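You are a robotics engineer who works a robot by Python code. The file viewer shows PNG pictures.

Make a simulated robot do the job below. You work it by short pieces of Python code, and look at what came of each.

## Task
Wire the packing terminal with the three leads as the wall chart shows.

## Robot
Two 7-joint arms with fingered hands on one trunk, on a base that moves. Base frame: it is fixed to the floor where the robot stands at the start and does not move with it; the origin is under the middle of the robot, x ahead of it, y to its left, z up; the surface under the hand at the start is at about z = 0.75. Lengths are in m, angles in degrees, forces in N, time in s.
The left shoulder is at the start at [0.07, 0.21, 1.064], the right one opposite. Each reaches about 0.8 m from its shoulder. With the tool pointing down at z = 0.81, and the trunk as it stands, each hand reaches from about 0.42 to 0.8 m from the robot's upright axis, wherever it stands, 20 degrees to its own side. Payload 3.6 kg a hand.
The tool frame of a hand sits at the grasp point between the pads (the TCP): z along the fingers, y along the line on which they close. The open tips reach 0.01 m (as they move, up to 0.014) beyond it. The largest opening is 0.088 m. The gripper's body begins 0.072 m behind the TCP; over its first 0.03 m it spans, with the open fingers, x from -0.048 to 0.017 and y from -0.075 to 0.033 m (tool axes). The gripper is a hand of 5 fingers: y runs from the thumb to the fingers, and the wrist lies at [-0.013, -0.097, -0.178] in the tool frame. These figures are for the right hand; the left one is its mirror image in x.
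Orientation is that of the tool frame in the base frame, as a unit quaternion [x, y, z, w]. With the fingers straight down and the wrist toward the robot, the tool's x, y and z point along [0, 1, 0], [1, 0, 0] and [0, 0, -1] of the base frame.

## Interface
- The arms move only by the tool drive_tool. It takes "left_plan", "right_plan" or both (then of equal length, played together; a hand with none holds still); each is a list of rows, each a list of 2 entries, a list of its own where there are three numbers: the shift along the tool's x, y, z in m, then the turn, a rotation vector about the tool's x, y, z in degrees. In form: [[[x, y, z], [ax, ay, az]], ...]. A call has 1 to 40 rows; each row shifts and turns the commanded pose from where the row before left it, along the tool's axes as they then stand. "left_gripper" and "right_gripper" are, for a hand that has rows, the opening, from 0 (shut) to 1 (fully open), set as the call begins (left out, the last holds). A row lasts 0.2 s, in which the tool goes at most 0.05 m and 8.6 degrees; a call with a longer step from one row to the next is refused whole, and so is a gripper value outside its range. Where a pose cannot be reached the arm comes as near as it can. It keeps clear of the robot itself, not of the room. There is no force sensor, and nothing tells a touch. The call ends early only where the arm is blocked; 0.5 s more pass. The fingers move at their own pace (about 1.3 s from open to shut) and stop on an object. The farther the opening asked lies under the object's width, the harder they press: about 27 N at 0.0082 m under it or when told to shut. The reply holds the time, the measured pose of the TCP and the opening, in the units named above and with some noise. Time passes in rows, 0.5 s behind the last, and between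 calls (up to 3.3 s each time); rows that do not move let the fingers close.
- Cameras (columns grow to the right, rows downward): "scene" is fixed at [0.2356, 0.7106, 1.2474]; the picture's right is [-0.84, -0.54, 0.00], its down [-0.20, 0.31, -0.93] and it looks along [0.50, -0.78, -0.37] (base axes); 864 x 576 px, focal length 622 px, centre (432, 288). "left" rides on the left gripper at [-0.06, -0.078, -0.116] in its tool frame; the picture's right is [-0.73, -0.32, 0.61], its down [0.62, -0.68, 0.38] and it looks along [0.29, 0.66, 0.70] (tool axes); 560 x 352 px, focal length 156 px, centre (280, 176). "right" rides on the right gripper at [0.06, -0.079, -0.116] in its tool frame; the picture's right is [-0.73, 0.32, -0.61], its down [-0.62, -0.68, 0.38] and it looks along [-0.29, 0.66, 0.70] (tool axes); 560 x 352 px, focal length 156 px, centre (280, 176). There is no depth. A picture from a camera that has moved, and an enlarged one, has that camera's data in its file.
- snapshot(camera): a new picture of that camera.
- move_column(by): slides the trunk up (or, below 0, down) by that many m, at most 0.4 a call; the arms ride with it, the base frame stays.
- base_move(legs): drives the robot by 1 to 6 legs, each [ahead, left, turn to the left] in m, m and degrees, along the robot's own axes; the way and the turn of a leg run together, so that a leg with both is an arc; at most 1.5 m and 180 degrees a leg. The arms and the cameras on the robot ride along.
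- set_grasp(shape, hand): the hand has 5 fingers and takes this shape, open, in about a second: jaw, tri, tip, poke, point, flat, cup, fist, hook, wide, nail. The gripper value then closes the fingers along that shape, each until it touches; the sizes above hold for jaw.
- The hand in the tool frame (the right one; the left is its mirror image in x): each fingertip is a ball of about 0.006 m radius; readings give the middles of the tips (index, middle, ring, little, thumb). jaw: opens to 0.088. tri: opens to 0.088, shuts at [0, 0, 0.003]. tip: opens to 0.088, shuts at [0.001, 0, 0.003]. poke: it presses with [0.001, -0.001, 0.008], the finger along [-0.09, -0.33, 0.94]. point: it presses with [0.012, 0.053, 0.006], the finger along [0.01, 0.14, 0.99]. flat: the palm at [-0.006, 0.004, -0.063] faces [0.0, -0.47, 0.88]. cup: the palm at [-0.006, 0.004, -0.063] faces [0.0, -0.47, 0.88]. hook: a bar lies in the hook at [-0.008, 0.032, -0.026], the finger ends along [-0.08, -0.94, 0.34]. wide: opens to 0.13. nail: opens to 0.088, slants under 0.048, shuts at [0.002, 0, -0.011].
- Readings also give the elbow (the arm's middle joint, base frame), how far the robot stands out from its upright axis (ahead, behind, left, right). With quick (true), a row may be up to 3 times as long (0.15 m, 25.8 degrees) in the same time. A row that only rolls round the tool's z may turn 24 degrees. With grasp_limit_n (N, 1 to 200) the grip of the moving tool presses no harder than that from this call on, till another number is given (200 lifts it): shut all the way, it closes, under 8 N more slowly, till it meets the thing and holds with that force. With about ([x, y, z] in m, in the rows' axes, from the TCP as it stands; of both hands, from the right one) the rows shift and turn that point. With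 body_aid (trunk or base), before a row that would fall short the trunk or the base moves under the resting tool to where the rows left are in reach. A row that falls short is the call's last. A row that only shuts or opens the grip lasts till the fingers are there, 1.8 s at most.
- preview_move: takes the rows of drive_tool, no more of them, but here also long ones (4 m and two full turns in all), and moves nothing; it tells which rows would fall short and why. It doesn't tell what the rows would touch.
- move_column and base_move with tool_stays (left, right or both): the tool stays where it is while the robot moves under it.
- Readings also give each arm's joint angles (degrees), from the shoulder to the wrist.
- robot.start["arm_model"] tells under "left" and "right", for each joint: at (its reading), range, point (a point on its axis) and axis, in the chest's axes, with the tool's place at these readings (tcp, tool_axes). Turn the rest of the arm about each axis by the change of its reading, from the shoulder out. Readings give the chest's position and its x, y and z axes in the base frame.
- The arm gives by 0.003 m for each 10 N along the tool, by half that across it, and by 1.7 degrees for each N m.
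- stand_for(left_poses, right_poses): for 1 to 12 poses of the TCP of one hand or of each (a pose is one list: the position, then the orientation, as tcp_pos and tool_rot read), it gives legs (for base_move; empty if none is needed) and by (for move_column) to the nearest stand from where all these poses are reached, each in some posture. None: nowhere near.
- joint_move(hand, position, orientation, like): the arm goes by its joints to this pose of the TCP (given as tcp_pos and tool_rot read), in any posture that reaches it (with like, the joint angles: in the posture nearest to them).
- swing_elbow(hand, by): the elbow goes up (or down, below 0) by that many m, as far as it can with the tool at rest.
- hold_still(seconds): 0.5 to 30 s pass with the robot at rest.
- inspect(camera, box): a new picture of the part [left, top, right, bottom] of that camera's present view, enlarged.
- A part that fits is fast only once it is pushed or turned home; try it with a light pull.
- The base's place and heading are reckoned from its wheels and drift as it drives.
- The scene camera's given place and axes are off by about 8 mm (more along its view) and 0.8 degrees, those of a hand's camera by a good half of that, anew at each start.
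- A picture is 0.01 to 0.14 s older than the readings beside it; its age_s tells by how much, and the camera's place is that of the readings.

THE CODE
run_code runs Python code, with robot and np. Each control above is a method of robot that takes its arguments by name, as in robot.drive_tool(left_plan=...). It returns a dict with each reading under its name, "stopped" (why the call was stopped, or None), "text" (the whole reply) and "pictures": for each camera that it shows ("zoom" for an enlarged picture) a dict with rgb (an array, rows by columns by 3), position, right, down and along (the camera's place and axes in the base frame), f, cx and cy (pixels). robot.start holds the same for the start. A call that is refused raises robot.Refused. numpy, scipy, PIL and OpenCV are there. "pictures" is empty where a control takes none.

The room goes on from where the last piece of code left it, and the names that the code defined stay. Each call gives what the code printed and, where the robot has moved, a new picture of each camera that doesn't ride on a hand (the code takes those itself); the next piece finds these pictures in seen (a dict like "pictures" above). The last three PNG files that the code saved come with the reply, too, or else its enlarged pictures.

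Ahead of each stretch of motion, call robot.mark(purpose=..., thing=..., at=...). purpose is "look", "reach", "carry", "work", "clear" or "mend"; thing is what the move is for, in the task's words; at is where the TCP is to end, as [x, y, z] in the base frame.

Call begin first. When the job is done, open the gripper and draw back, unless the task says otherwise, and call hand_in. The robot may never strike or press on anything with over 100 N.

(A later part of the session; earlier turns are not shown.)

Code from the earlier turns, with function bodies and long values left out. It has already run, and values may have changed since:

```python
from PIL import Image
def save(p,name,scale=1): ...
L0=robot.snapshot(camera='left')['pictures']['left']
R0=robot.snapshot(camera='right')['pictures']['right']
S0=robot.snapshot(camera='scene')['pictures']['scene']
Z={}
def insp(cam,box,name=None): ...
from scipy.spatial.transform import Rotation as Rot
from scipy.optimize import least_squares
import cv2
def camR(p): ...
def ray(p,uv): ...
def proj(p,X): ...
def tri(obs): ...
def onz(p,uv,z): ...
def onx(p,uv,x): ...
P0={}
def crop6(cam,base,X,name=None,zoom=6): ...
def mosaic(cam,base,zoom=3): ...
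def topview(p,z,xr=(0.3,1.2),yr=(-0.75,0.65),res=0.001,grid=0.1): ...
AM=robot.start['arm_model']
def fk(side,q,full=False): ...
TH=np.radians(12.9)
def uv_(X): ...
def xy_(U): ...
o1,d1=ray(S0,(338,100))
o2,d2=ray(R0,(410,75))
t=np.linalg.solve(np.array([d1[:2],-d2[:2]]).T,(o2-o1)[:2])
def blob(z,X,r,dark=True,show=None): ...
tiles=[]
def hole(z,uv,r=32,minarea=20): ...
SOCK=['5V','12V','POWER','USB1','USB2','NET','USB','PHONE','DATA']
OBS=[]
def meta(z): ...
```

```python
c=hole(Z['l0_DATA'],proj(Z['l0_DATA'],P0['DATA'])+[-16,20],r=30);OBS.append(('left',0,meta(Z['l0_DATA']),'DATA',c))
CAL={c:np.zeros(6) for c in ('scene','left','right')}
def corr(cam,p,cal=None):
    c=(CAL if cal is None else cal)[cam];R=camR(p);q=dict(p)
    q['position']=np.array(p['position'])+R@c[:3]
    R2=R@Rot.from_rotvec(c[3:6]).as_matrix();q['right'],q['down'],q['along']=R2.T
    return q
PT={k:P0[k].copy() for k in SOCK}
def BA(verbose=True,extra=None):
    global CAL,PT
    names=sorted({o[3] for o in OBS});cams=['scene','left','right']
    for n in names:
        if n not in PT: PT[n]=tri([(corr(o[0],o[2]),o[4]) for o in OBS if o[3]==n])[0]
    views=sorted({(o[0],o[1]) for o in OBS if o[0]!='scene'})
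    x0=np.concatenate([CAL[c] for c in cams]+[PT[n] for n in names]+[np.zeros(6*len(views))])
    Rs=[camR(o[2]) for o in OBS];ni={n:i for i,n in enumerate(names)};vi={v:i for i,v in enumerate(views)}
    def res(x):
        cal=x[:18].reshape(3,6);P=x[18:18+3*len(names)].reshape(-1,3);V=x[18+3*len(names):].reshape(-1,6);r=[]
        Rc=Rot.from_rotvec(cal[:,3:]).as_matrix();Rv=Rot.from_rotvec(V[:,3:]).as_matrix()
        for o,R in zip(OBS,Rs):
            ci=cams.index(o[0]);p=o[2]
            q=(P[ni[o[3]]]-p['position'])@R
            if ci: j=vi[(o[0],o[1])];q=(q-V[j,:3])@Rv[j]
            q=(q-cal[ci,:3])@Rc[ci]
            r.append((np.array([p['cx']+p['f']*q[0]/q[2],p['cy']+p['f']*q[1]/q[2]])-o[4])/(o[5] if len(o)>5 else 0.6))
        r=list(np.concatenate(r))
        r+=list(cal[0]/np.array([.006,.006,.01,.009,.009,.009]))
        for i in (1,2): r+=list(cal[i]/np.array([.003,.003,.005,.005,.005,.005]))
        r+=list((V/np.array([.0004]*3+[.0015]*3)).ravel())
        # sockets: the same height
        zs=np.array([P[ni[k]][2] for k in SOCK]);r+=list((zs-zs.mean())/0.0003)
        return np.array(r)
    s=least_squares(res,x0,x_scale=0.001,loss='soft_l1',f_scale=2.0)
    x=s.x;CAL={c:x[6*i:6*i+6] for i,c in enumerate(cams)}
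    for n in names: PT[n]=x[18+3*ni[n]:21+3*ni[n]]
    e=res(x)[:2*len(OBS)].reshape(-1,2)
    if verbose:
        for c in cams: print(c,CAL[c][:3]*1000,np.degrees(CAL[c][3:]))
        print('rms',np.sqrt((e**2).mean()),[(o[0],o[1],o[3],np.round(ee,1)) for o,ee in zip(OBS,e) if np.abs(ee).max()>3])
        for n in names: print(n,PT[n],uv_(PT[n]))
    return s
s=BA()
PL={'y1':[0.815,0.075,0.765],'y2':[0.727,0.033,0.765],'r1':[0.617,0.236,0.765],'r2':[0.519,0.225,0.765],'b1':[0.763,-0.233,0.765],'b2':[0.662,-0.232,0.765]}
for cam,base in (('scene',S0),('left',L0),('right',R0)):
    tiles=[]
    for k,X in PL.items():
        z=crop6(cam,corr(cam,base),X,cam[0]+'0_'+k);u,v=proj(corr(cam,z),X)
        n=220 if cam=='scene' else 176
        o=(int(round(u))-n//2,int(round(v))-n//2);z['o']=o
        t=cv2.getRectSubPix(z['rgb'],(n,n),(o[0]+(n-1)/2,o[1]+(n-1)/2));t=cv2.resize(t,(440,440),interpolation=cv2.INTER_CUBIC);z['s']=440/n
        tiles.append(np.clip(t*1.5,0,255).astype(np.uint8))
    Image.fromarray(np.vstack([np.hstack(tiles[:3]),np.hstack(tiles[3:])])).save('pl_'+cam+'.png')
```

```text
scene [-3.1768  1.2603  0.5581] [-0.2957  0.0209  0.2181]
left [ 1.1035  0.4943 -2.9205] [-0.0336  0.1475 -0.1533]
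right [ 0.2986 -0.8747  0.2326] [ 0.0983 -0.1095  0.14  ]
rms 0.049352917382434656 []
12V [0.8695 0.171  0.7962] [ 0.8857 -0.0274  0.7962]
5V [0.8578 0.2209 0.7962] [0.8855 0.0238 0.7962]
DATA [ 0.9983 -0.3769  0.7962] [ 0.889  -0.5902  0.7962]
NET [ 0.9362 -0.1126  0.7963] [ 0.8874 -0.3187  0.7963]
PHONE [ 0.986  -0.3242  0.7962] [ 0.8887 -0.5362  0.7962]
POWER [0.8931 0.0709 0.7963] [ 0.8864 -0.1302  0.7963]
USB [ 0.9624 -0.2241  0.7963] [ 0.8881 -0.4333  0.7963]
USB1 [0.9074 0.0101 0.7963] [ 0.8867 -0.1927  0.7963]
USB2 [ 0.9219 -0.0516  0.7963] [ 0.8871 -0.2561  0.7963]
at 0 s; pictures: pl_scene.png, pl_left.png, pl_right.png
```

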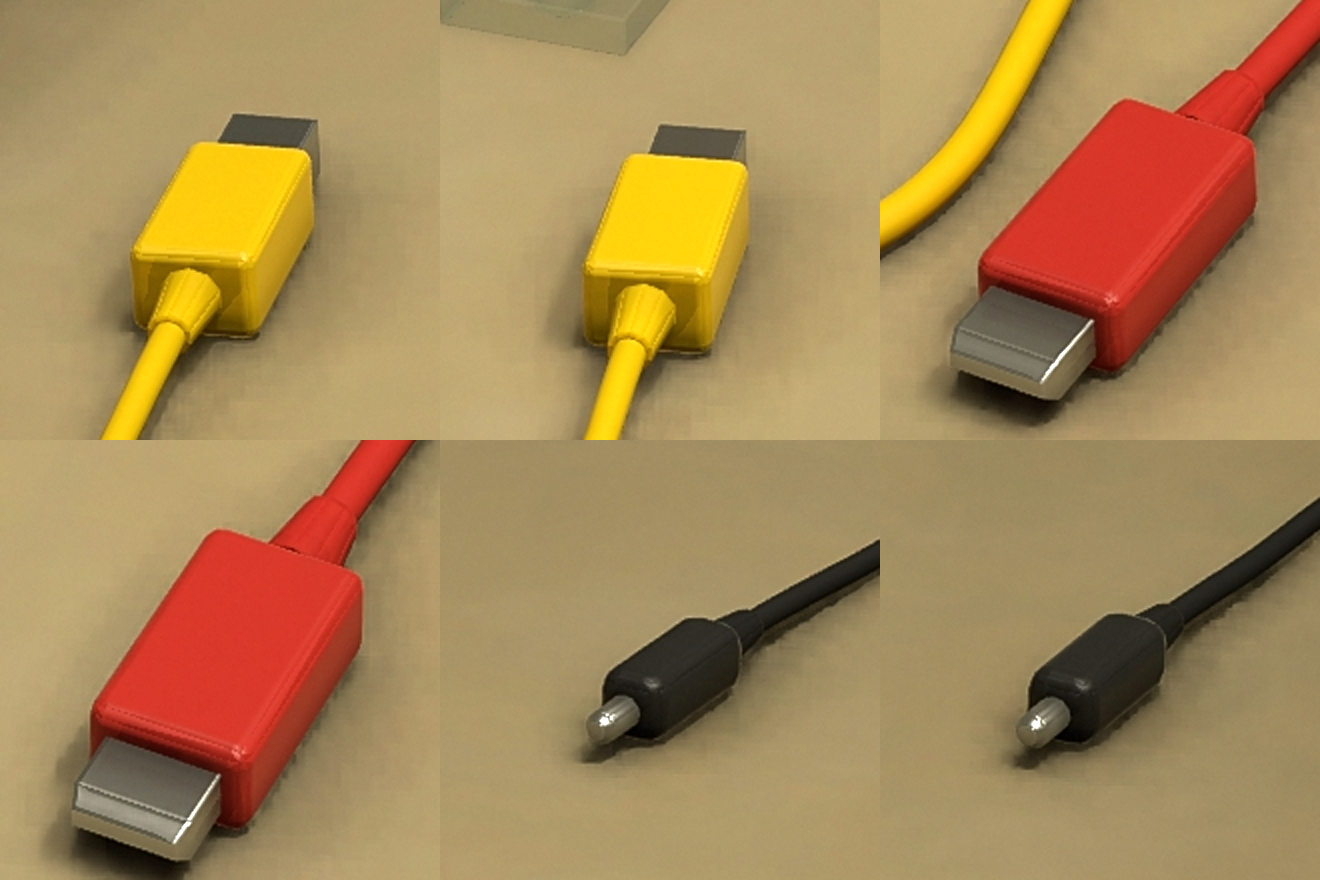

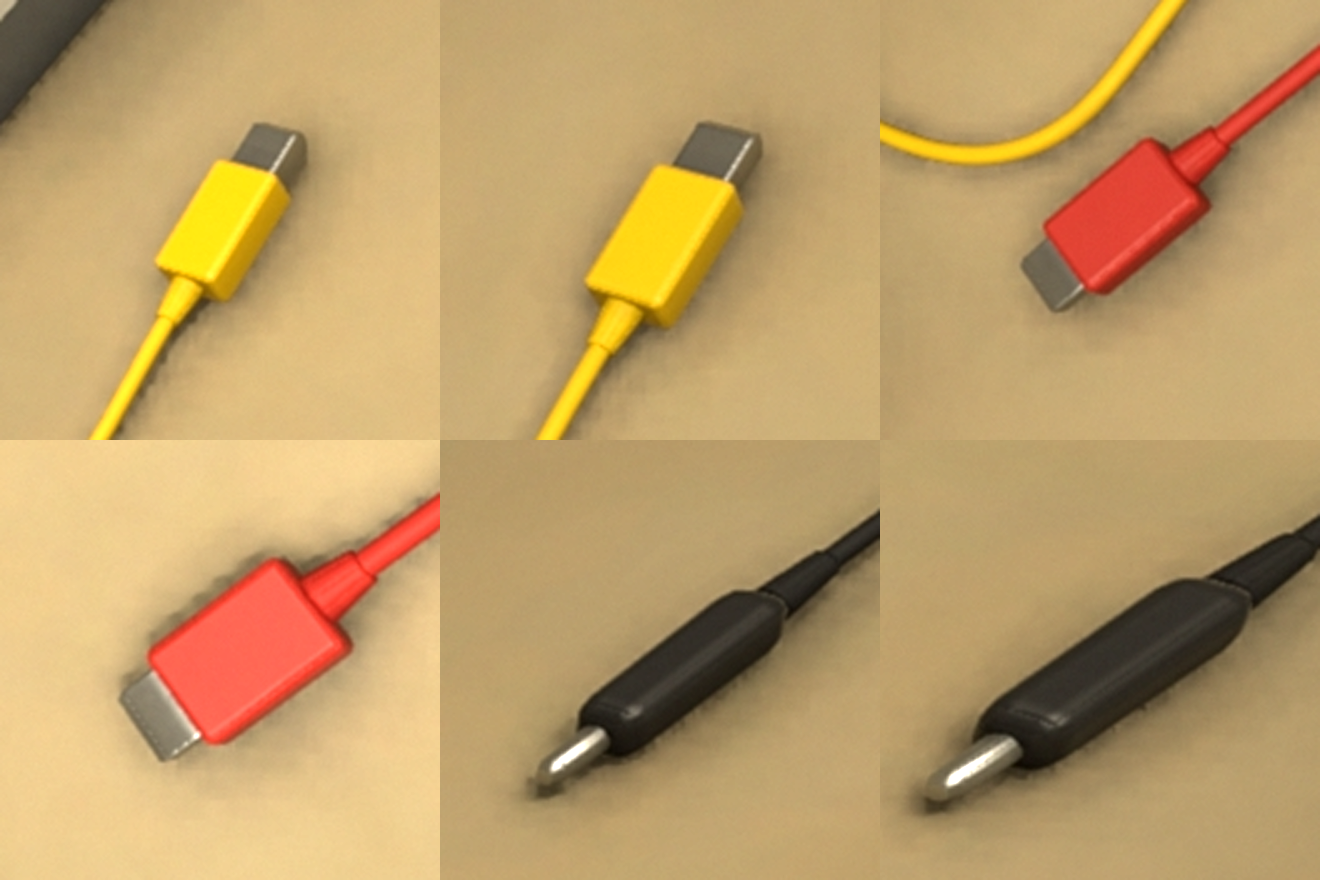

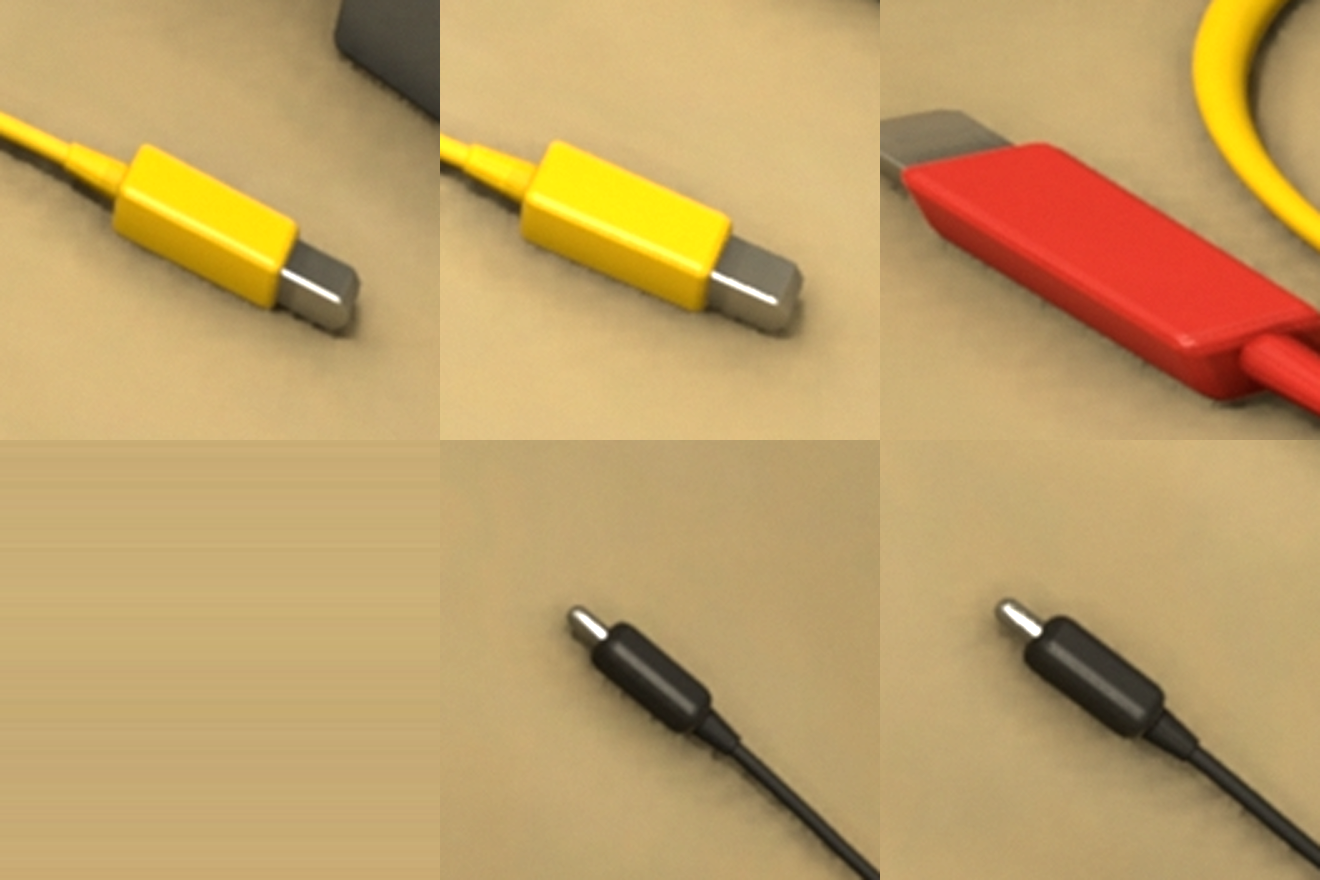

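```python
TH=np.radians(13.23)
from scipy.spatial import ConvexHull
from scipy.ndimage import map_coordinates
def fib(n):
    i=np.arange(n)+.5;ph=np.arccos(1-2*i/n);th=np.pi*(1+5**.5)*i
    return np.stack([np.cos(th)*np.sin(ph),np.sin(th)*np.sin(ph),np.cos(ph)],1)
SPH=fib(400)
def rbox(L,W,H,r):
    return SPH*r+np.sign(SPH)*(np.array([L,W,H])/2-r)
def cyl(x,r,n=32):
    a=np.arange(n)*2*np.pi/n;return np.stack([np.full(n,x),r*np.cos(a),r*np.sin(a)],1)
def rect(x,w,h): return np.array([[x,a*w/2,b*h/2] for a in(-1,1) for b in(-1,1)])
# plug frame: origin at the body's middle, x to the tip, z up.  d=(L,W,H,r,tipL,tipW,tipH,chamferL,chamfer)
def parts(kind,d):
    L,W,H,r,tl,tw,th,cl,cw=d
    body=rbox(L,W,H,r)
    if kind=='b': tip=np.vstack([cyl(L/2,tw/2),cyl(L/2+tl-cl,tw/2),cyl(L/2+tl,tw/2-cw)])
    else: tip=np.vstack([rect(L/2,tw,th),rect(L/2+tl-cl,tw,th),rect(L/2+tl,tw-2*cw,th-2*cw)])
    boot=np.vstack([cyl(-L/2,0.0042),cyl(-L/2-0.012,0.003)])
    return body,tip,boot
DIM={'y':np.array([.030,.017,.013,.0015,.012,.012,.010,.002,.001]),'r':np.array([.030,.019,.011,.002,.011,.014,.006,.002,.001]),'b':np.array([.030,.013,.013,.004,.010,.006,.006,.002,.001])}
def hull2(uv): return uv[ConvexHull(uv).vertices]
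def contour(H,step=2.0):
    P=np.vstack([H,H[:1]]);seg=np.diff(P,axis=0);l=np.linalg.norm(seg,axis=1);s=np.concatenate([[0],np.cumsum(l)])
    t=np.arange(0,s[-1],step);i=np.clip(np.searchsorted(s,t,side='right')-1,0,len(l)-1)
    pts=P[i]+seg[i]*((t-s[i])/l[i])[:,None];n=np.stack([seg[i,1],-seg[i,0]],1)/l[i][:,None]
    return pts,n
def sdist(H,pts):
    seg=np.roll(H,-1,0)-H;n=np.stack([seg[:,1],-seg[:,0]],1);n/=np.linalg.norm(n,axis=1)[:,None]+1e-12
    return (pts@n.T-(H*n).sum(1)).max(1)
def feat(rgb,kind):
    a=rgb.astype(np.float32);R,G,B=a[...,0],a[...,1],a[...,2]
    if kind=='y': return (R+G)/2-1.55*B
    if kind=='r': return R-1.15*G
    if kind=='b': return -a.mean(2)
    if kind=='m': return B*1.5-R
def edges(F,pts,n,rng=6,minc=4,sign=1):
    t=np.arange(-rng-2,rng+2.01,0.25);Q=pts[:,None]+n[:,None]*t[None,:,None]
    v=map_coordinates(F,[Q[...,1]-.5,Q[...,0]-.5],order=1,mode='nearest')
    g=v[:,:-8]-v[:,8:];tt=t[4:-4]
    g=g*sign if sign else np.abs(g)
    j=(g*np.exp(-0.5*(tt/(rng*0.9))**2)).argmax(1);gm=g[np.arange(len(j)),j]
    w=np.clip(g-0.6*gm[:,None],0,None)*(np.abs(tt[None]-tt[j][:,None])<2)
    off=(w*tt).sum(1)/(w.sum(1)+1e-9)
    ok=(gm>minc)&(j>0)&(j<len(tt)-1)&(pts[:,0]>2)&(pts[:,1]>2)&(pts[:,0]<F.shape[1]-2)&(pts[:,1]<F.shape[0]-2)
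    return pts+n*off[:,None],ok
def hulls(p,kind,d,P,R): return [hull2(proj(p,q@R.T+P)) for q in parts(kind,d)]
def overlay(p,kind,d,P,R,n=176,out=440,pts=None,gain=1.5,c=None):
    c=proj(p,P+R[:,0]*0.004) if c is None else c;o=np.round(c-n/2);s=out/n
    t=cv2.getRectSubPix(p['rgb'],(n,n),(o[0]+(n-1)/2,o[1]+(n-1)/2));t=cv2.resize(t,(out,out),interpolation=cv2.INTER_CUBIC)
    t=np.ascontiguousarray(np.clip(t*gain,0,255).astype(np.uint8))
    for H,col in zip(hulls(p,kind,d,P,R)[:2],[(0,255,255),(0,255,0)]):
        cv2.polylines(t,[np.round(((H-o)*s-.5)*16).astype(np.int32)],True,col,1,cv2.LINE_AA,4)
    if pts is not None:
        for q in pts: cv2.circle(t,tuple(np.round((q-o)*s-.5).astype(int)),1,(255,0,255),-1)
    return t
def Rz(a): return Rot.from_euler('z',a,degrees=True).as_matrix()
POSE={'y1':[0.815,0.075,0.758,-66],'y2':[0.727,0.033,0.758,-66],'r1':[0.617,0.236,0.758,93],'r2':[0.519,0.225,0.758,93],'b1':[0.763,-0.233,0.758,90],'b2':[0.662,-0.232,0.758,90]}
# first guesses from the middles in the tiles
cen={'y1':[(222,240),(222,228),(205,228)],'y2':[(226,255),(224,245),(187,226)],'r1':[(237,232),(247,217),None],'r2':[(226,237),(250,210),None],'b1':[(231,238),(243,232),(211,238)],'b2':[(216,238),(235,232),(215,236)]}
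for k in POSE:
    ob=[(corr(cam,Z[cam[0]+'0_'+k]),np.array(Z[cam[0]+'0_'+k]['o'])+np.array(c)/Z[cam[0]+'0_'+k]['s']) for cam,c in zip(('scene','left','right'),cen[k]) if c]
    X,e=tri(ob);print(k,X,e);POSE[k][:3]=X
def fit_table(kind,keys,views,fitdim=True,iters=(12,8,5,3,3),verbose=True):
    d=DIM[kind].copy();x=np.concatenate([POSE[k] for k in keys]+[d[:4]])
    for rng in iters:
        data=[]
        for i,k in enumerate(keys):
            for p in views[k]:
                dd=np.concatenate([x[-4:],d[4:]]);Hs=hulls(p,kind,dd,x[4*i:4*i+3],Rz(x[4*i+3]))
                pts,n=contour(Hs[0]);m=(sdist(Hs[1],pts)>3)&(sdist(Hs[2],pts)>4)
                e,ok=edges(cv2.GaussianBlur(feat(p['rgb'],kind),(0,0),0.7),pts[m],n[m],rng)
                data.append((i,p,e[ok]))
        def res(x):
            body=rbox(*x[-4:]);r=[sdist(hull2(proj(p,body@Rz(x[4*i+3]).T+x[4*i:4*i+3])),e) for i,p,e in data if len(e)]
            r.append((x[-4:]-d[:4])/(0.003 if fitdim else 1e-6))
            return np.concatenate(r)
        s=least_squares(res,x,x_scale=[.001,.001,.001,1]*len(keys)+[.001]*4,loss='soft_l1',f_scale=0.7,diff_step=1e-5);x=s.x
    if fitdim: DIM[kind][:4]=x[-4:]
    for i,k in enumerate(keys): POSE[k]=x[4*i:4*i+4]
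    if verbose: print(kind,x[-4:]*1000,[POSE[k] for k in keys],np.median(np.abs(s.fun)))
    return data
V0={k:[corr(cam,Z[cam[0]+'0_'+k]) for cam in ('scene','left','right') if not(k=='r2' and cam=='right')] for k in POSE}
for kind in 'yrb':
    keys=[kind+'1',kind+'2'];data=fit_table(kind,keys,V0)
    T=[overlay(p,kind,DIM[kind],POSE[keys[i]][:3],Rz(POSE[keys[i]][3]),n=220 if p['f']>2000 else 150,pts=e) for i,p,e in data]
    T+=[T[0]*0]*(6-len(T))
    Image.fromarray(np.vstack([np.hstack(T[:3]),np.hstack(T[3:])])).save('fit_'+kind+'.png')
```

```text
y1 [0.8136 0.076  0.7628] [0.0003 0.0006 0.0008]
y2 [0.7236 0.0359 0.7624] [0.0005 0.0005 0.0005]
r1 [0.6171 0.2323 0.7606] [0.0007 0.0007]
r2 [0.5195 0.2212 0.7597] [0.0009 0.0009]
b1 [ 0.7608 -0.2345  0.7614] [0.0011 0.0006 0.0006]
b2 [ 0.6618 -0.2336  0.7608] [0.0015 0.0009 0.0008]
y [30.1112 16.3545 11.3574  1.0902] [array([  0.8146,   0.075 ,   0.7621, -65.1019]), array([  0.7252,   0.0342,   0.761 , -65.2326])] 0.44958018973397884
r [28.5709 15.99    9.4052  1.3712] [array([ 0.6162,  0.2338,  0.7622, 96.7879]), array([ 0.5176,  0.2258,  0.7644, 96.451 ])] 0.9081786571574639
b [31.8286 11.8247 15.5466  6.531 ] [array([ 0.7596, -0.2322,  0.7625, 89.4734]), array([ 0.6605, -0.2317,  0.7623, 89.4466])] 0.42828018238463983
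at 0 s; pictures: fit_y.png, fit_r.png, fit_b.png
```

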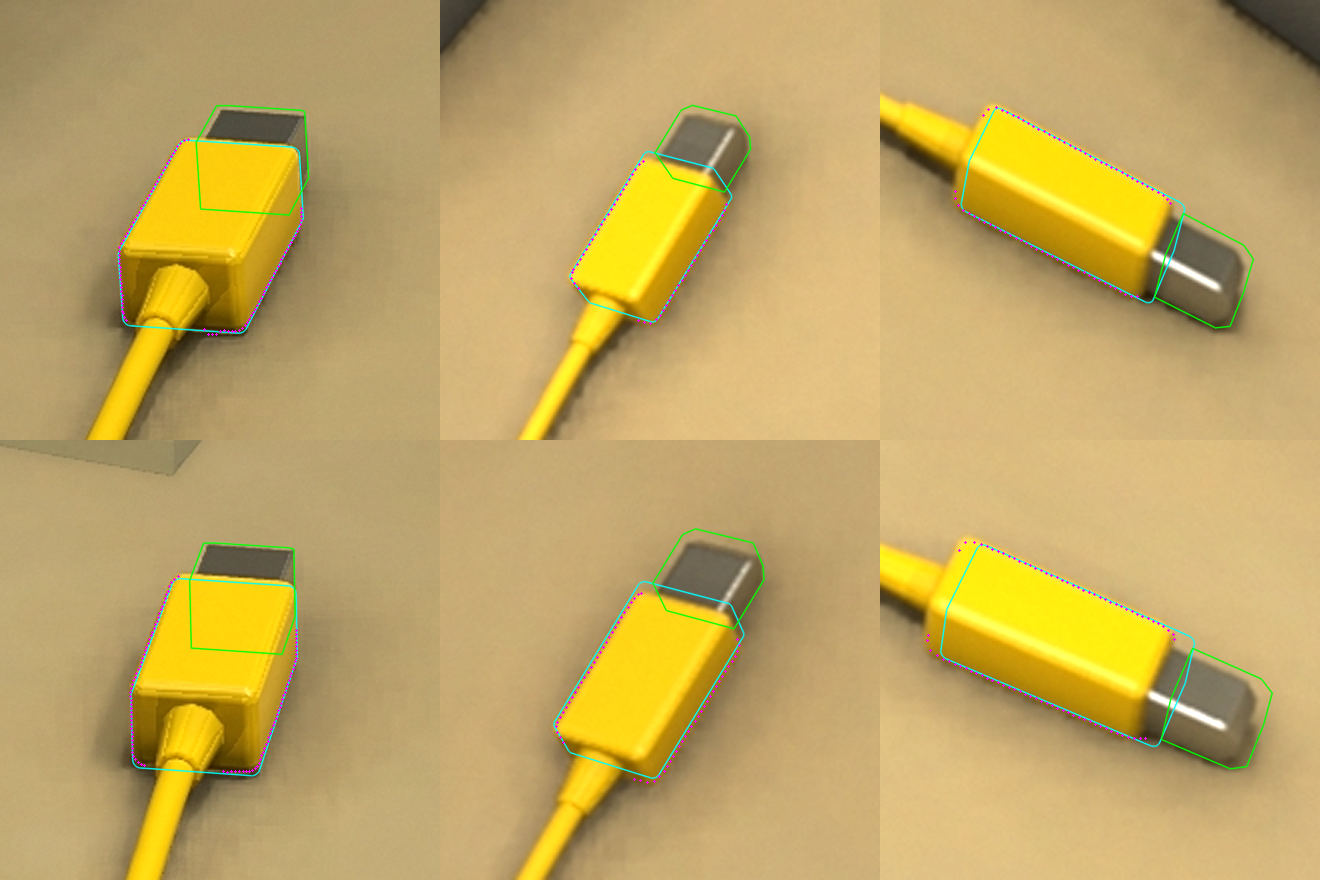

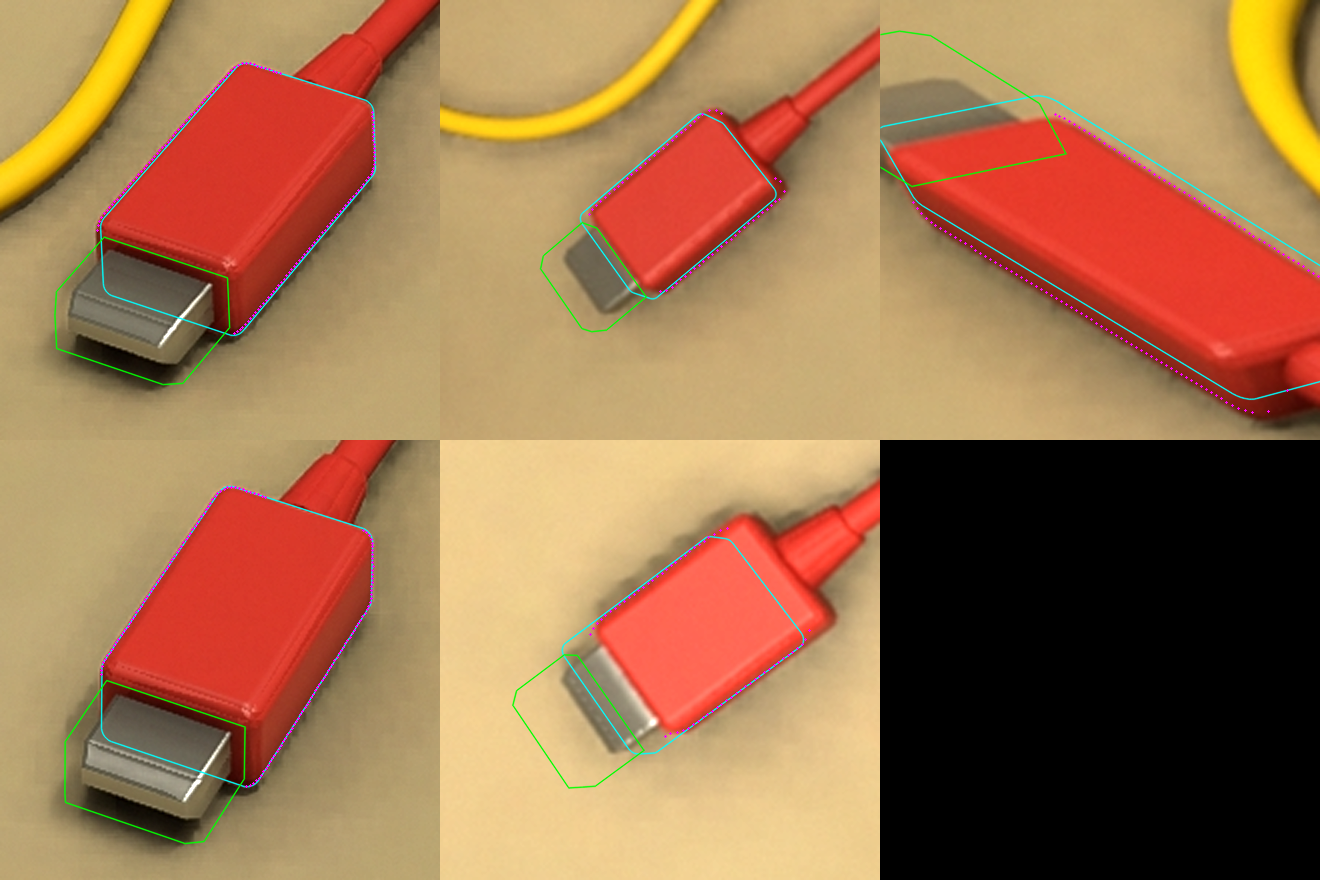

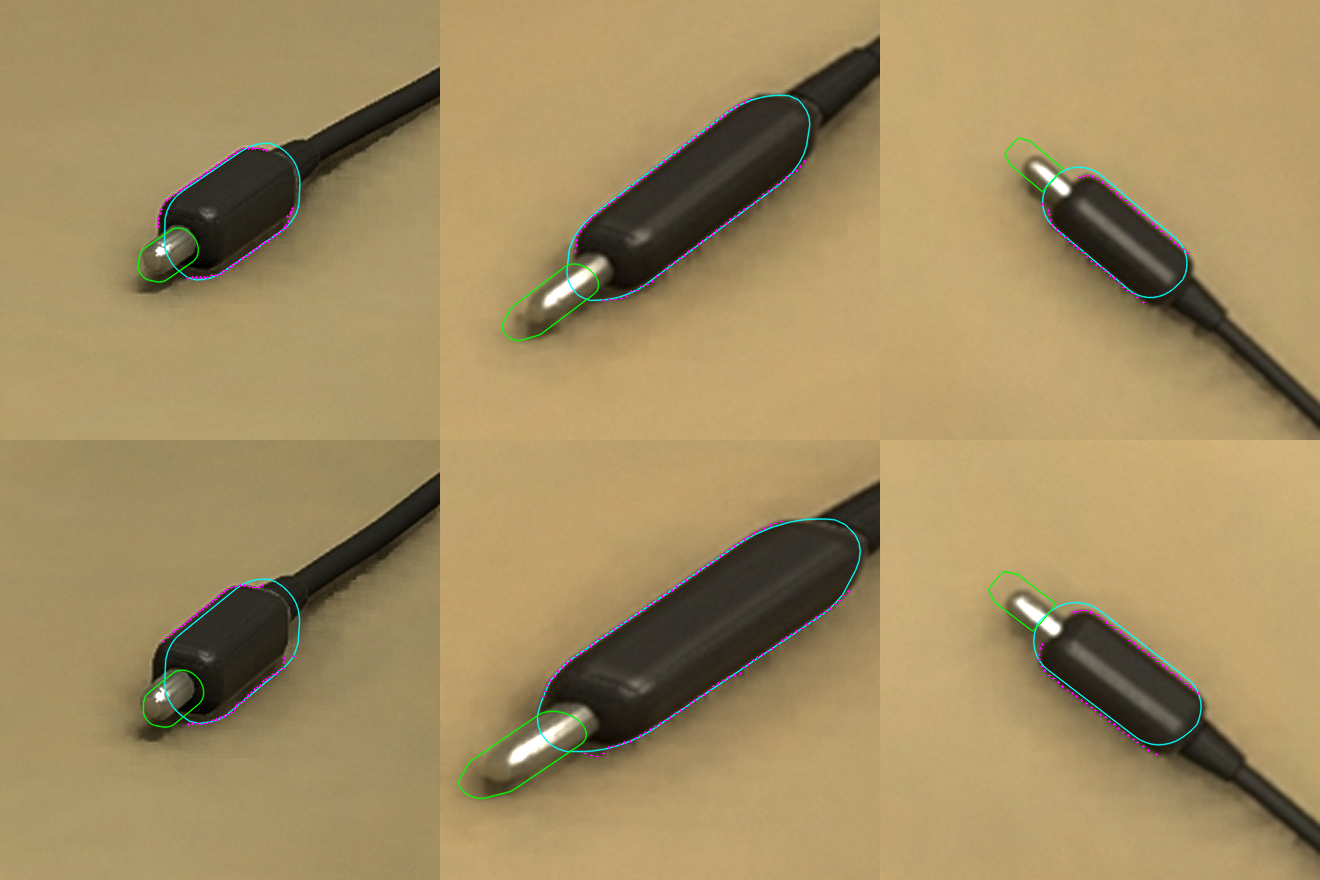

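```python
def Rtool(side,h,pitch=0):
    c,s=np.cos(np.radians(h)),np.sin(np.radians(h))
    x=np.array([c,s,0.])*(1 if side=='right' else -1);z=np.array([0,0,-1.]);R=np.stack([x,np.cross(z,x),z],1)
    return Rot.from_rotvec(np.array([s,-c,0])*np.radians(pitch)).as_matrix()@R   # pitch>0: hand leans back from the tip
def pose7(P,R): return [float(v) for v in P]+[float(v) for v in Rot.from_matrix(R).as_quat()]
HD=np.degrees(TH);NU=np.array([np.cos(TH),np.sin(TH),0]);NV=np.array([-np.sin(TH),np.cos(TH),0])
print(Rtool('right',0,20))
for k in SOCK: print(k,uv_(PT[k]))
for k in POSE: print(k,uv_(POSE[k][:3]),POSE[k][3]-HD)
def T2(a,b): 
    X,e=tri([(corr('scene',Z['z0'] if a[0]=='z' else Z[a[0]]),a[1]),(corr('right',Z[b[0]]),b[1])]);return uv_(X),e
Z['z0']=robot.inspect(camera='scene',box=[200,200,440,430])['pictures']['zoom']
print('scanner window',T2(('s_dock',(287,100)),('r_b',(340,105))))
print('scanner top front left',T2(('s_dock',(265,52)),('r_b',(333,70))))
print('scanner top front right',T2(('s_dock',(323,15)),('r_b',(388,103))))
print('dock top front left',T2(('s_dock',(314,285)),('r_b',(267,132))))
print('term top front left',T2(('s_term',(187,320)),('r_a',(263,144))))
print('screen bottom left',T2(('z',(271,266)),('r_a',(324,139))))
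print('screen top left',T2(('z',(211,115)),('r_a',(366,38))))
print('screen top right',T2(('z',(377,39)),('r_a',(511,175))))
print('knob head',T2(('z',(660,284)),('r_b',(64,159))))
print('knob foot',T2(('z',(661,338)),('r_b',(46,194))))
print('nut',T2(('s_pu',(544,419)),('r_a',(104,142))))
for k in ['12V','POWER','USB2','NET','USB','DATA']:
    r=robot.stand_for(right_poses=[pose7(PT[k]-NU*0.013,Rtool('right',HD))]);print(k,r['text'] if r else r)
for k in POSE:
    r=robot.stand_for(right_poses=[pose7(POSE[k][:3]+[0,0,.005],Rtool('right',POSE[k][3]))]);print(k,r['text'] if r else r)
```

```text
[[ 0.9397  0.      0.342 ]
 [ 0.     -1.      0.    ]
 [ 0.342   0.     -0.9397]]
5V [0.8856 0.0187 0.7962]
12V [ 0.8856 -0.0325  0.7962]
POWER [ 0.8856 -0.1353  0.7963]
USB1 [ 0.8856 -0.1978  0.7963]
USB2 [ 0.8856 -0.2612  0.7963]
NET [ 0.8856 -0.3238  0.7963]
USB [ 0.8855 -0.4384  0.7963]
PHONE [ 0.8856 -0.5413  0.7962]
DATA [ 0.8856 -0.5953  0.7962]
y1 [ 0.8101 -0.1134  0.7621] -78.33188315262245
y2 [ 0.7138 -0.1327  0.761 ] -78.46264200674655
r1 [0.6533 0.0865 0.7622] 83.557862717645
r2 [0.5556 0.1014 0.7644] 83.22101141680479
b1 [ 0.6863 -0.3999  0.7625] 76.24343355824027
b2 [ 0.5899 -0.3768  0.7623] 76.21661350243701
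scanner window (array([ 0.911 , -0.435 ,  0.8871]), array([0.0005, 0.0005]))
scanner top front left (array([ 0.9051, -0.4087,  0.9104]), array([0.0014, 0.0014]))
scanner top front right (array([ 0.9118, -0.4644,  0.9119]), array([0.0032, 0.0032]))
dock top front left (array([ 0.8858, -0.3969,  0.838 ]), array([0.0006, 0.0006]))
term top front left (array([ 0.8872, -0.1019,  0.8386]), array([0.0007, 0.0007]))
screen bottom left (array([ 0.9717, -0.1341,  0.8407]), array([0.0018, 0.0018]))
screen top left (array([ 1.0029, -0.1333,  0.9406]), array([0.0012, 0.0012]))
screen top right (array([ 0.9992, -0.3256,  0.9424]), array([0.0012, 0.0012]))
knob head (array([ 0.755 , -0.2679,  0.8035]), array([0.001, 0.001]))
knob foot (array([ 0.7559, -0.2696,  0.7617]), array([0.0006, 0.0006]))
nut (array([0.8288, 0.0065, 0.771 ]), array([0.0004, 0.0004]))
12V legs: [[0.375, 0.225, 0.0]]
by: 0.0
POWER legs: [[0.375, 0.15, 0.0]]
by: 0.0
USB2 legs: [[0.375, 0.075, 0.0]]
by: 0.0
NET legs: [[0.375, 0.075, 0.0]]
by: 0.0
USB legs: [[0.375, 0.075, 0.0]]
by: 0.0
DATA legs: [[0.45, 0.0, 0.0]]
by: 0.0
y1 legs: [[0.375, 0.225, 0.0]]
by: 0.0
y2 legs: [[0.3, 0.15, 0.0]]
by: 0.0
r1 legs: [[0.075, 0.15, 0.0]]
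by: 0.0
r2 legs: [[0.075, 0.075, 0.0]]
by: 0.0
b1 legs: [[0.15, 0.0, 0.0]]
by: 0.0
b2 legs: [[0.075, 0.0, 0.0]]
by: 0.0
at 0 s; pictures: scene, 104_zoom.png
```

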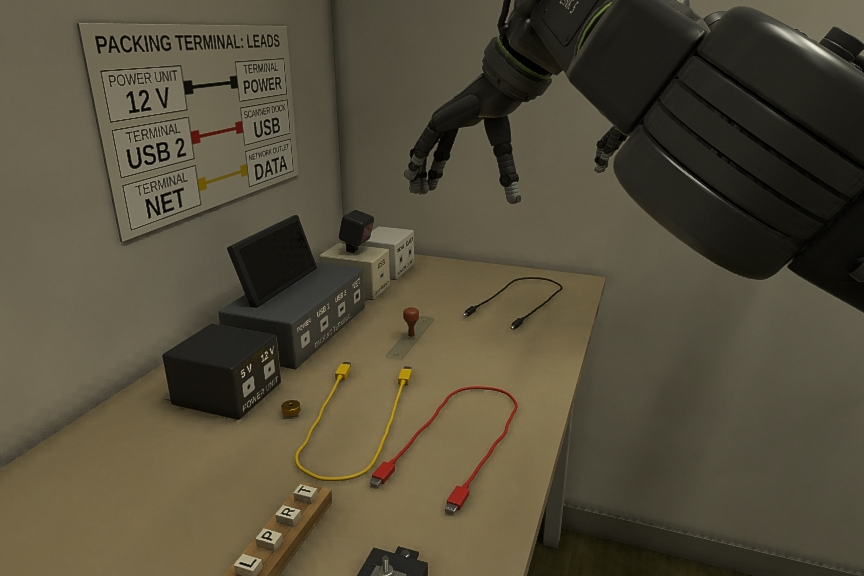

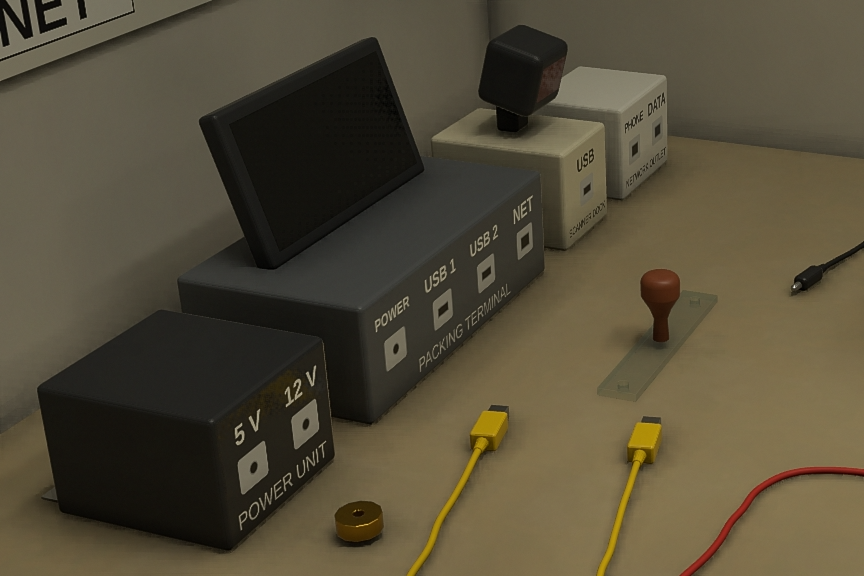

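```python
def rodr(a,t):
    K=np.array([[0,-a[2],a[1]],[a[2],0,-a[0]],[-a[1],a[0],0]]);return np.eye(3)+np.sin(t)*K+(1-np.cos(t))*K@K
MOD={s:dict(a=np.array(AM[s]['axis'])/np.linalg.norm(AM[s]['axis'],axis=1)[:,None],p=np.array(AM[s]['point']),at=np.array(AM[s]['at']),rg=np.array(AM[s]['range']),tcp=np.array(AM[s]['tcp']),T=np.array(AM[s]['tool_axes']).T) for s in AM}
def fk(side,q):
    m=MOD[side];R=np.eye(3);t=np.zeros(3);pts=np.zeros((7,3));axs=np.zeros((7,3));dq=np.radians(q-m['at'])
    for i in range(7):
        a=m['a'][i];p=m['p'][i];pts[i]=R@p+t;axs[i]=R@a
        Ri=rodr(a,dq[i]);t=R@(p-Ri@p)+t;R=R@Ri
    return R@m['tcp']+t,R@m['T'],pts,axs
def ik(side,P,R,q0,n=60,soft=12):
    m=MOD[side];q=np.array(q0,float);lo,hi=m['rg'].T
    for it in range(n):
        p,T,pts,axs=fk(side,q);e=np.concatenate([P-p,0.3*cv2.Rodrigues(R@T.T)[0].ravel()])
        J=np.vstack([np.cross(axs,p-pts).T,0.3*axs.T])
        g=np.exp(-(q-lo)/soft)-np.exp(-(hi-q)/soft)
        w=np.ones(7)
        for _ in range(2):
            Jw=J*w;Ji=(Jw.T@np.linalg.inv(Jw@Jw.T+1e-4*np.eye(6)))*w[:,None]
            dq=np.degrees(Ji@e)+(np.eye(7)-Ji@J)@(g*w)*(15 if it<n-8 else 0)
            bad=((q+dq>hi)&(q>hi-1e-6))|((q+dq<lo)&(q<lo+1e-6))
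            if not bad.any(): break
            w[bad]=0
        dq*=min(1,20/np.abs(dq).max());q=np.clip(q+dq,lo,hi)
    p,T,pts,axs=fk(side,q);err=np.linalg.norm(np.concatenate([P-p,0.3*cv2.Rodrigues(R@T.T)[0].ravel()]))
    return q,err,np.minimum(q-lo,hi-q).min(),pts
# stand = (u, v, heading against the table, chest z); poses in table axes
def ikT(side,U,R,stand,q0=None,n=50):
    Rb=Rz(stand[2]);c=np.array([stand[0],stand[1],stand[3]])+Rb@[0.004,-0.002,0]
    q,err,mg,pts=ik(side,Rb.T@(np.array(U)-c),Rb.T@R,MOD[side]['at'] if q0 is None else q0,n)
    return q,err,mg,pts@Rb.T+c
import time;t0=time.time()
for pitch in (0,15,30,45):
    for ub in (0.16,0.2,0.24,0.28):
        best=None
        for dv in (0.15,0.25,0.35,0.45):
            for hd in (0,20):
                for cz in (1.0,1.1,1.2,1.3):
                    q,err,mg,pts=ikT('right',[0.872,0,0.797],Rtool('right',0,pitch),(ub,dv,hd,cz),n=35)
                    sc=mg if err<1e-3 else -err*1000
                    if best is None or sc>best[0]: best=(sc,dv,hd,cz,np.round(q))
        print(pitch,ub,best)
print(time.time()-t0)
```

```text
0 0.16 (np.float64(10.21812922241829), 0.45, 20, 1.1, array([  78.,   42., -116.,   12.,   83.,  -70.,   90.]))
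0 0.2 (np.float64(18.135576475802935), 0.45, 20, 1.2, array([  69.,   48., -115.,   28.,   79.,  -63.,  106.]))
code13:24: RuntimeWarning: divide by zero encountered in scalar divide
  dq*=min(1,20/np.abs(dq).max());q=np.clip(q+dq,lo,hi)
0 0.24 (np.float64(18.795507826799017), 0.35, 20, 1.3, array([  61.,   41., -115.,   37.,   73.,  -62.,  127.]))
0 0.28 (np.float64(26.011053156596134), 0.45, 20, 1.3, array([  57.,   54., -114.,   44.,   70.,  -55.,  125.]))
15 0.16 (np.float64(27.713251186019786), 0.45, 20, 1.2, array([  67.,   49., -111.,   30.,   70.,  -52.,  119.]))
15 0.2 (np.float64(26.618060097034103), 0.35, 20, 1.3, array([  57.,   41., -109.,   37.,   58.,  -54.,  141.]))
15 0.24 (np.float64(30.889019222144924), 0.45, 20, 1.3, array([  54.,   54., -109.,   44.,   57.,  -46.,  141.]))
15 0.28 (np.float64(29.46740313929358), 0.45, 0, 1.3, array([  59.,   30., -107.,   35.,   50.,  -52.,  134.]))
30 0.16 (np.float64(24.486552207195636), 0.45, 0, 1.1, array([  80.,   33., -107.,   41.,   51.,  -57.,  132.]))
30 0.2 (np.float64(29.384549006431662), 0.45, 0, 1.2, array([  67.,   34., -102.,   41.,   40.,  -52.,  142.]))
30 0.24 (np.float64(22.27598342771021), 0.45, 0, 1.2, array([  66.,   44., -100.,   61.,   32.,  -59.,  149.]))
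30 0.28 (np.float64(19.117628429010097), 0.45, 0, 1.3, array([ 48.,  38., -86.,  49.,  18., -52., 153.]))
45 0.16 (np.float64(21.485989734784766), 0.45, 0, 1.1, array([ 70.,  41., -90.,  55.,  24., -56., 151.]))
45 0.2 (np.float64(18.22940259553556), 0.45, 0, 1.1, array([ 66.,  50., -86.,  71.,  20., -62., 154.]))
45 0.24 (np.float64(19.59577644900412), 0.45, 20, 1.3, array([  3.,  39.,  -7.,  56., -22., -42., 152.]))
45 0.28 (np.float64(21.613501316506984), 0.35, 20, 1.3, array([ -5.,  29.,  -4.,  76., -30., -58., 150.]))
9.564769268035889
at 0 s; pictures: none, as the robot has not moved
```

```python
import warnings;warnings.filterwarnings('ignore')
def scan(side,U,h,pitch,ubs,vbs,hds,czs,top=4,q0=None):
    out=[]
    for ub in ubs:
        for vb in vbs:
            for hd in hds:
                for cz in czs:
                    q,err,mg,pts=ikT(side,U,Rtool(side,h,pitch),(ub,vb,hd,cz),q0=q0,n=35)
                    out.append((round(mg if err<1e-3 else -err*1000,1),ub,vb,hd,cz,np.round(q).astype(int).tolist(),np.round(pts[3],2).tolist()))
    out.sort(key=lambda r:-r[0])
    for o in out[:top]: print(o)
for nm,U in (('y2',[0.7138,-0.1327,0.767]),('y1',[0.8101,-0.1134,0.767])):
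    for pitch in (0,15):
        print(nm,pitch);scan('right',U,-78.4,pitch,(0.2,0.24),(0.1,0.2,0.3,0.4),(-15,0,20),(1.1,1.2,1.3,1.4),q0=[60,40,-110,40,70,-62,150])
```

```text
y2 0
(np.float64(1.8), 0.24, 0.3, 20, 1.3, [47, 45, -116, 18, 122, -79, 157], [0.6, -0.0, 1.13])
(np.float64(0.0), 0.2, 0.2, 20, 1.3, [55, 34, -133, 18, 136, -81, 165], [0.59, -0.05, 1.13])
(np.float64(0.0), 0.2, 0.3, 20, 1.2, [75, 56, -140, 43, 127, -81, 164], [0.59, -0.04, 1.13])
(np.float64(0.0), 0.24, 0.3, 20, 1.2, [84, 64, -145, 60, 121, -75, 172], [0.61, -0.08, 1.16])
y2 15
(np.float64(0.0), 0.2, 0.4, 20, 1.2, [60, 53, -129, 20, 116, -81, 161], [0.58, 0.07, 1.08])
(np.float64(-2.0), 0.24, 0.4, 20, 1.2, [76, 62, -147, 47, 116, -72, 172], [0.61, 0.03, 1.14])
(np.float64(-11.5), 0.24, 0.3, 20, 1.3, [54, 40, -147, 25, 137, -71, 172], [0.62, 0.01, 1.14])
(np.float64(-14.5), 0.2, 0.3, 20, 1.3, [45, 33, -113, 2, 111, -81, 165], [0.56, 0.05, 1.1])
y1 0
(np.float64(-20.8), 0.24, 0.2, 20, 1.2, [81, 42, -147, 44, 136, -81, 172], [0.66, -0.08, 1.14])
(np.float64(-31.7), 0.24, 0.1, 20, 1.3, [63, 23, -147, 19, 148, -81, 172], [0.65, -0.09, 1.15])
(np.float64(-41.6), 0.24, 0.1, 20, 1.2, [77, 32, -147, 37, 145, -81, 172], [0.67, -0.13, 1.12])
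(np.float64(-42.7), 0.24, 0.2, 20, 1.3, [56, 36, -117, 22, 121, -78, 170], [0.63, -0.05, 1.14])
y1 15
(np.float64(-21.3), 0.24, 0.3, 20, 1.2, [74, 43, -147, 33, 127, -81, 172], [0.65, 0.02, 1.11])
(np.float64(-42.7), 0.24, 0.4, 20, 1.2, [55, 42, -130, 2, 125, -81, 154], [0.62, 0.11, 1.05])
(np.float64(-55.2), 0.24, 0.3, 20, 1.3, [53, 40, -113, 22, 106, -78, 172], [0.62, 0.02, 1.14])
(np.float64(-58.2), 0.24, 0.3, 20, 1.1, [89, 53, -147, 45, 118, -81, 172], [0.64, -0.03, 1.07])
at 0 s; pictures: none, as the robot has not moved
```

```python
def fkB(side,Q):
    m=MOD[side];N=len(Q);R=np.tile(np.eye(3),(N,1,1));t=np.zeros((N,3));pts=np.zeros((N,7,3));axs=np.zeros((N,7,3));dq=np.radians(Q-m['at'])
    for i in range(7):
        a=m['a'][i];p=m['p'][i];pts[:,i]=R@p+t;axs[:,i]=R@a
        K=np.array([[0,-a[2],a[1]],[a[2],0,-a[0]],[-a[1],a[0],0]])
        Ri=np.eye(3)+np.sin(dq[:,i])[:,None,None]*K+(1-np.cos(dq[:,i]))[:,None,None]*(K@K)
        t=np.einsum('nij,nj->ni',R,p-Ri@p)+t;R=R@Ri
    return R@m['tcp']+t,R@m['T'],pts,axs
def ikB(side,U,Rt,ST,q0,n=45,soft=12):
    ST=np.array(ST,float);N=len(ST);Rb=Rot.from_euler('z',ST[:,2:3],degrees=True).as_matrix()
    c=np.stack([ST[:,0],ST[:,1],ST[:,3]],1)+Rb@np.array([0.004,-0.002,0])
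    P=np.einsum('nji,nj->ni',Rb,np.array(U)-c);R=Rb.transpose(0,2,1)@Rt
    lo,hi=MOD[side]['rg'].T;q=np.tile(np.array(q0,float),(N,1))
    for it in range(n+1):
        p,T,pts,axs=fkB(side,q);e=np.concatenate([P-p,0.3*Rot.from_matrix(R@T.transpose(0,2,1)).as_rotvec()],1)
        if it==n: break
        J=np.concatenate([np.cross(axs,p[:,None]-pts),0.3*axs],2).transpose(0,2,1)
        g=np.exp(-(q-lo)/soft)-np.exp(-(hi-q)/soft);w=np.ones((N,7))
        for _ in range(2):
            Jw=J*w[:,None];Ji=(Jw.transpose(0,2,1)@np.linalg.inv(Jw@Jw.transpose(0,2,1)+1e-4*np.eye(6)))*w[:,:,None]
            dq=np.degrees(np.einsum('nij,nj->ni',Ji,e))+np.einsum('nij,nj->ni',np.eye(7)-Ji@J,g*w)*(20 if it<n-8 else 0)
            w[((q+dq>hi)&(q>hi-1e-6))|((q+dq<lo)&(q<lo+1e-6))]=0
        dq*=np.minimum(1,20/(np.abs(dq).max(1,keepdims=True)+1e-9));q=np.clip(q+dq,lo,hi)
    err=np.linalg.norm(e,axis=1);mg=np.minimum(q-lo,hi-q).min(1)
    return np.where(err<1e-3,mg,-err*1000),q,np.einsum('nij,nj->ni',Rb,pts[:,3])+c
import itertools
TG={k:([0.872,uv_(PT[k])[1],0.797],0) for k in ['12V','POWER','USB2','NET','USB','DATA']}
for k in POSE: TG[k]=(list(uv_(POSE[k][:3])[:2])+[0.767],POSE[k][3]-HD)
VB=[-0.3,-0.2,-0.1,0,0.1,0.2,0.3,0.4];CZ=[1.1,1.2,1.3]
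t0=time.time()
for ub,hd in ((0.2,0),(0.2,20),(0.2,40),(0.25,0),(0.25,20),(0.25,40)):
    ST=[(ub,vb,hd,cz) for vb in VB for cz in CZ]
    print('ub',ub,'hd',hd,' v:',VB)
    for k,(U,h) in TG.items():
        sc,q,el=ikB('right',U,Rtool('right',h),ST,[70,45,-110,45,80,-62,100 if h<30 else 50])
        sc=sc.reshape(len(VB),-1);print('  %6s'%k,' '.join('%3d/%d'%(s.max(),s.argmax()) if s.max()>=0 else '  .  ' for s in sc))
print(time.time()-t0)
```

```text
ub 0.2 hd 0  v: [-0.3, -0.2, -0.1, 0, 0.1, 0.2, 0.3, 0.4]
     12V   .     .     .     .     .     .     1/0   .  
   POWER   .     .     .     .     .     .     .     .  
    USB2   .     .     .     .     .     .     .     .  
     NET   .     .     .     0/0   .     .     .     .  
     USB   .     .     .     .     .     .     .     .  
    DATA   0/0   .     .     .     .     .     .     .  
      y1   .     .     .     .     .     .     .     .  
      y2   .     .     .     .     .     .     .     .  
      r1   .     .     2/1  13/2  14/2  19/2  30/2  44/2
      r2   .     .     .     4/0   5/0   6/2  18/2  33/2
      b1  18/2  26/2  39/2  50/2  53/2  52/1  26/0   .  
      b2   4/0  13/2  27/2  43/2  57/2  57/2  36/0   .  
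ub 0.2 hd 20  v: [-0.3, -0.2, -0.1, 0, 0.1, 0.2, 0.3, 0.4]
     12V   .     .     .     .     1/1   5/1   9/1  15/1
   POWER   .     .     .     1/1   5/1   9/1  16/1  14/0
    USB2   .     .     2/1   6/1  11/1  18/1   .     .  
     NET   .     1/1   5/1   9/1  15/1  13/0   .     .  
     USB   1/1   5/1  10/1  16/1  14/0   .     .     .  
    DATA   8/1  13/1  10/0   .     .     .     .     .  
      y1   .     .     .     .     .     .     .     .  
      y2   .     .     .     .     .     0/2   0/1   .  
      r1   .     5/0  10/2   8/0   7/2  14/2  27/2  41/2
      r2   .     .     6/0   4/0   0/0   3/2  14/2  27/2
      b1  13/2  23/2  37/2  40/1  38/2  45/1  10/0   .  
      b2   0/2   9/2  23/2  25/1  21/0  29/0  41/1   .  
ub 0.2 hd 40  v: [-0.3, -0.2, -0.1, 0, 0.1, 0.2, 0.3, 0.4]
     12V   .     .     .     5/2  11/2  16/2  24/2  22/1
   POWER   .     0/1   6/2  11/2  17/2  24/2  22/1  20/0
    USB2   0/1   8/2  13/2  18/2  27/2  26/1  22/0   .  
     NET   5/2  11/2  16/2  23/2  21/1  18/0   .     .  
     USB  12/2  17/2  25/2  23/1  20/0   .     .     .  
    DATA  21/2  18/2  29/1   .     .     .     .     .  
      y1   .     .     .     .     .     .     .     .  
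      y2   .     .     .     .     .     5/0   7/0   .  
      r1   8/1  11/2   7/2   3/2   4/2  13/2  22/2  17/1
      r2   2/0   6/0   5/0   0/2   .     8/2   9/2   8/2
      b1  12/2  23/2  24/1  14/0  15/0  10/1   .     .  
      b2   8/2   8/2  12/1  11/0   2/1   8/0   9/0   .  
ub 0.25 hd 0  v: [-0.3, -0.2, -0.1, 0, 0.1, 0.2, 0.3, 0.4]
     12V   .     .     .     .     .     3/1   7/1  12/1
   POWER   .     .     .     .     3/1   7/1  13/1  11/0
    USB2   .     .     0/0   4/1   8/1   7/0   .     .  
     NET   .     .     2/1   7/1  12/1  10/0   .     .  
     USB   .     3/1   7/1  13/1  12/0   .     .     .  
    DATA   5/1  10/1   9/0   .     .     .     .     .  
      y1   .     .     .     .     .     .     .     .  
      y2   .     .     .     .     .     .     .     .  
      r1   .     .     1/1   9/0   8/0  13/2  25/2  39/2
      r2   .     .     1/2   0/0   1/0   6/2  15/2  29/2
      b1  11/2  20/2  34/2  50/2  60/2  47/1  33/0   .  
      b2   0/0   9/2  23/2  39/2  44/2  60/2  35/0  13/0
ub 0.25 hd 20  v: [-0.3, -0.2, -0.1, 0, 0.1, 0.2, 0.3, 0.4]
     12V   .     .     .     0/1   6/2  11/2  16/2  24/2
   POWER   .     .     0/1   7/2  11/2  16/2  24/2  22/1
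    USB2   .     0/1   8/2  12/2  18/2  15/1  23/1   .  
     NET   0/1   6/2  10/2  15/2  23/2  21/1  12/0   .  
     USB   7/2  11/2  16/2  24/2  22/1   .     .     .  
    DATA  14/2  20/2  18/1  16/0   .     .     .     .  
      y1   .     .     .     .     .     .     .     .  
      y2   .     .     .     .     .     .     6/2   0/1
      r1   .     2/1   8/0   6/0   0/2   8/2  21/2  35/2
      r2   .     .     0/0   1/0   .    15/2  10/2  20/2
      b1   6/2  18/2  32/2  33/1  28/2  38/2  18/0   .  
      b2   .     7/1  18/2  20/1  14/0  22/0  35/1   .  
ub 0.25 hd 40  v: [-0.3, -0.2, -0.1, 0, 0.1, 0.2, 0.3, 0.4]
     12V   .     .     0/2   7/2  10/2  14/2  23/2  35/2
   POWER   .     1/2   7/2  10/2  14/2  23/2  35/2  37/1
    USB2   3/2   8/2  11/2  20/0  26/2  35/2  31/1   .  
     NET   7/2  10/2  14/2  22/0  34/2  35/1  16/0   .  
     USB  10/2  15/2  23/2  35/2  37/1   .     .     .  
    DATA  22/0  30/2  31/1  29/0   .     .     .     .  
      y1   .     .     .     .     0/2   .     2/0   .  
      y2   .     .     .     .     .     5/0  15/2   8/1
      r1   5/1   7/0   4/0   0/0   0/2   6/2  16/2  10/1
      r2   .     5/0   0/0   .     .    17/2   8/2  10/2
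      b1   5/2  16/2  16/1   9/0   7/0   8/0   .     .  
      b2  18/2   5/2  12/2   9/0   .     5/0   4/0   .  
8.521938562393188
at 0 s; pictures: none, as the robot has not moved
```

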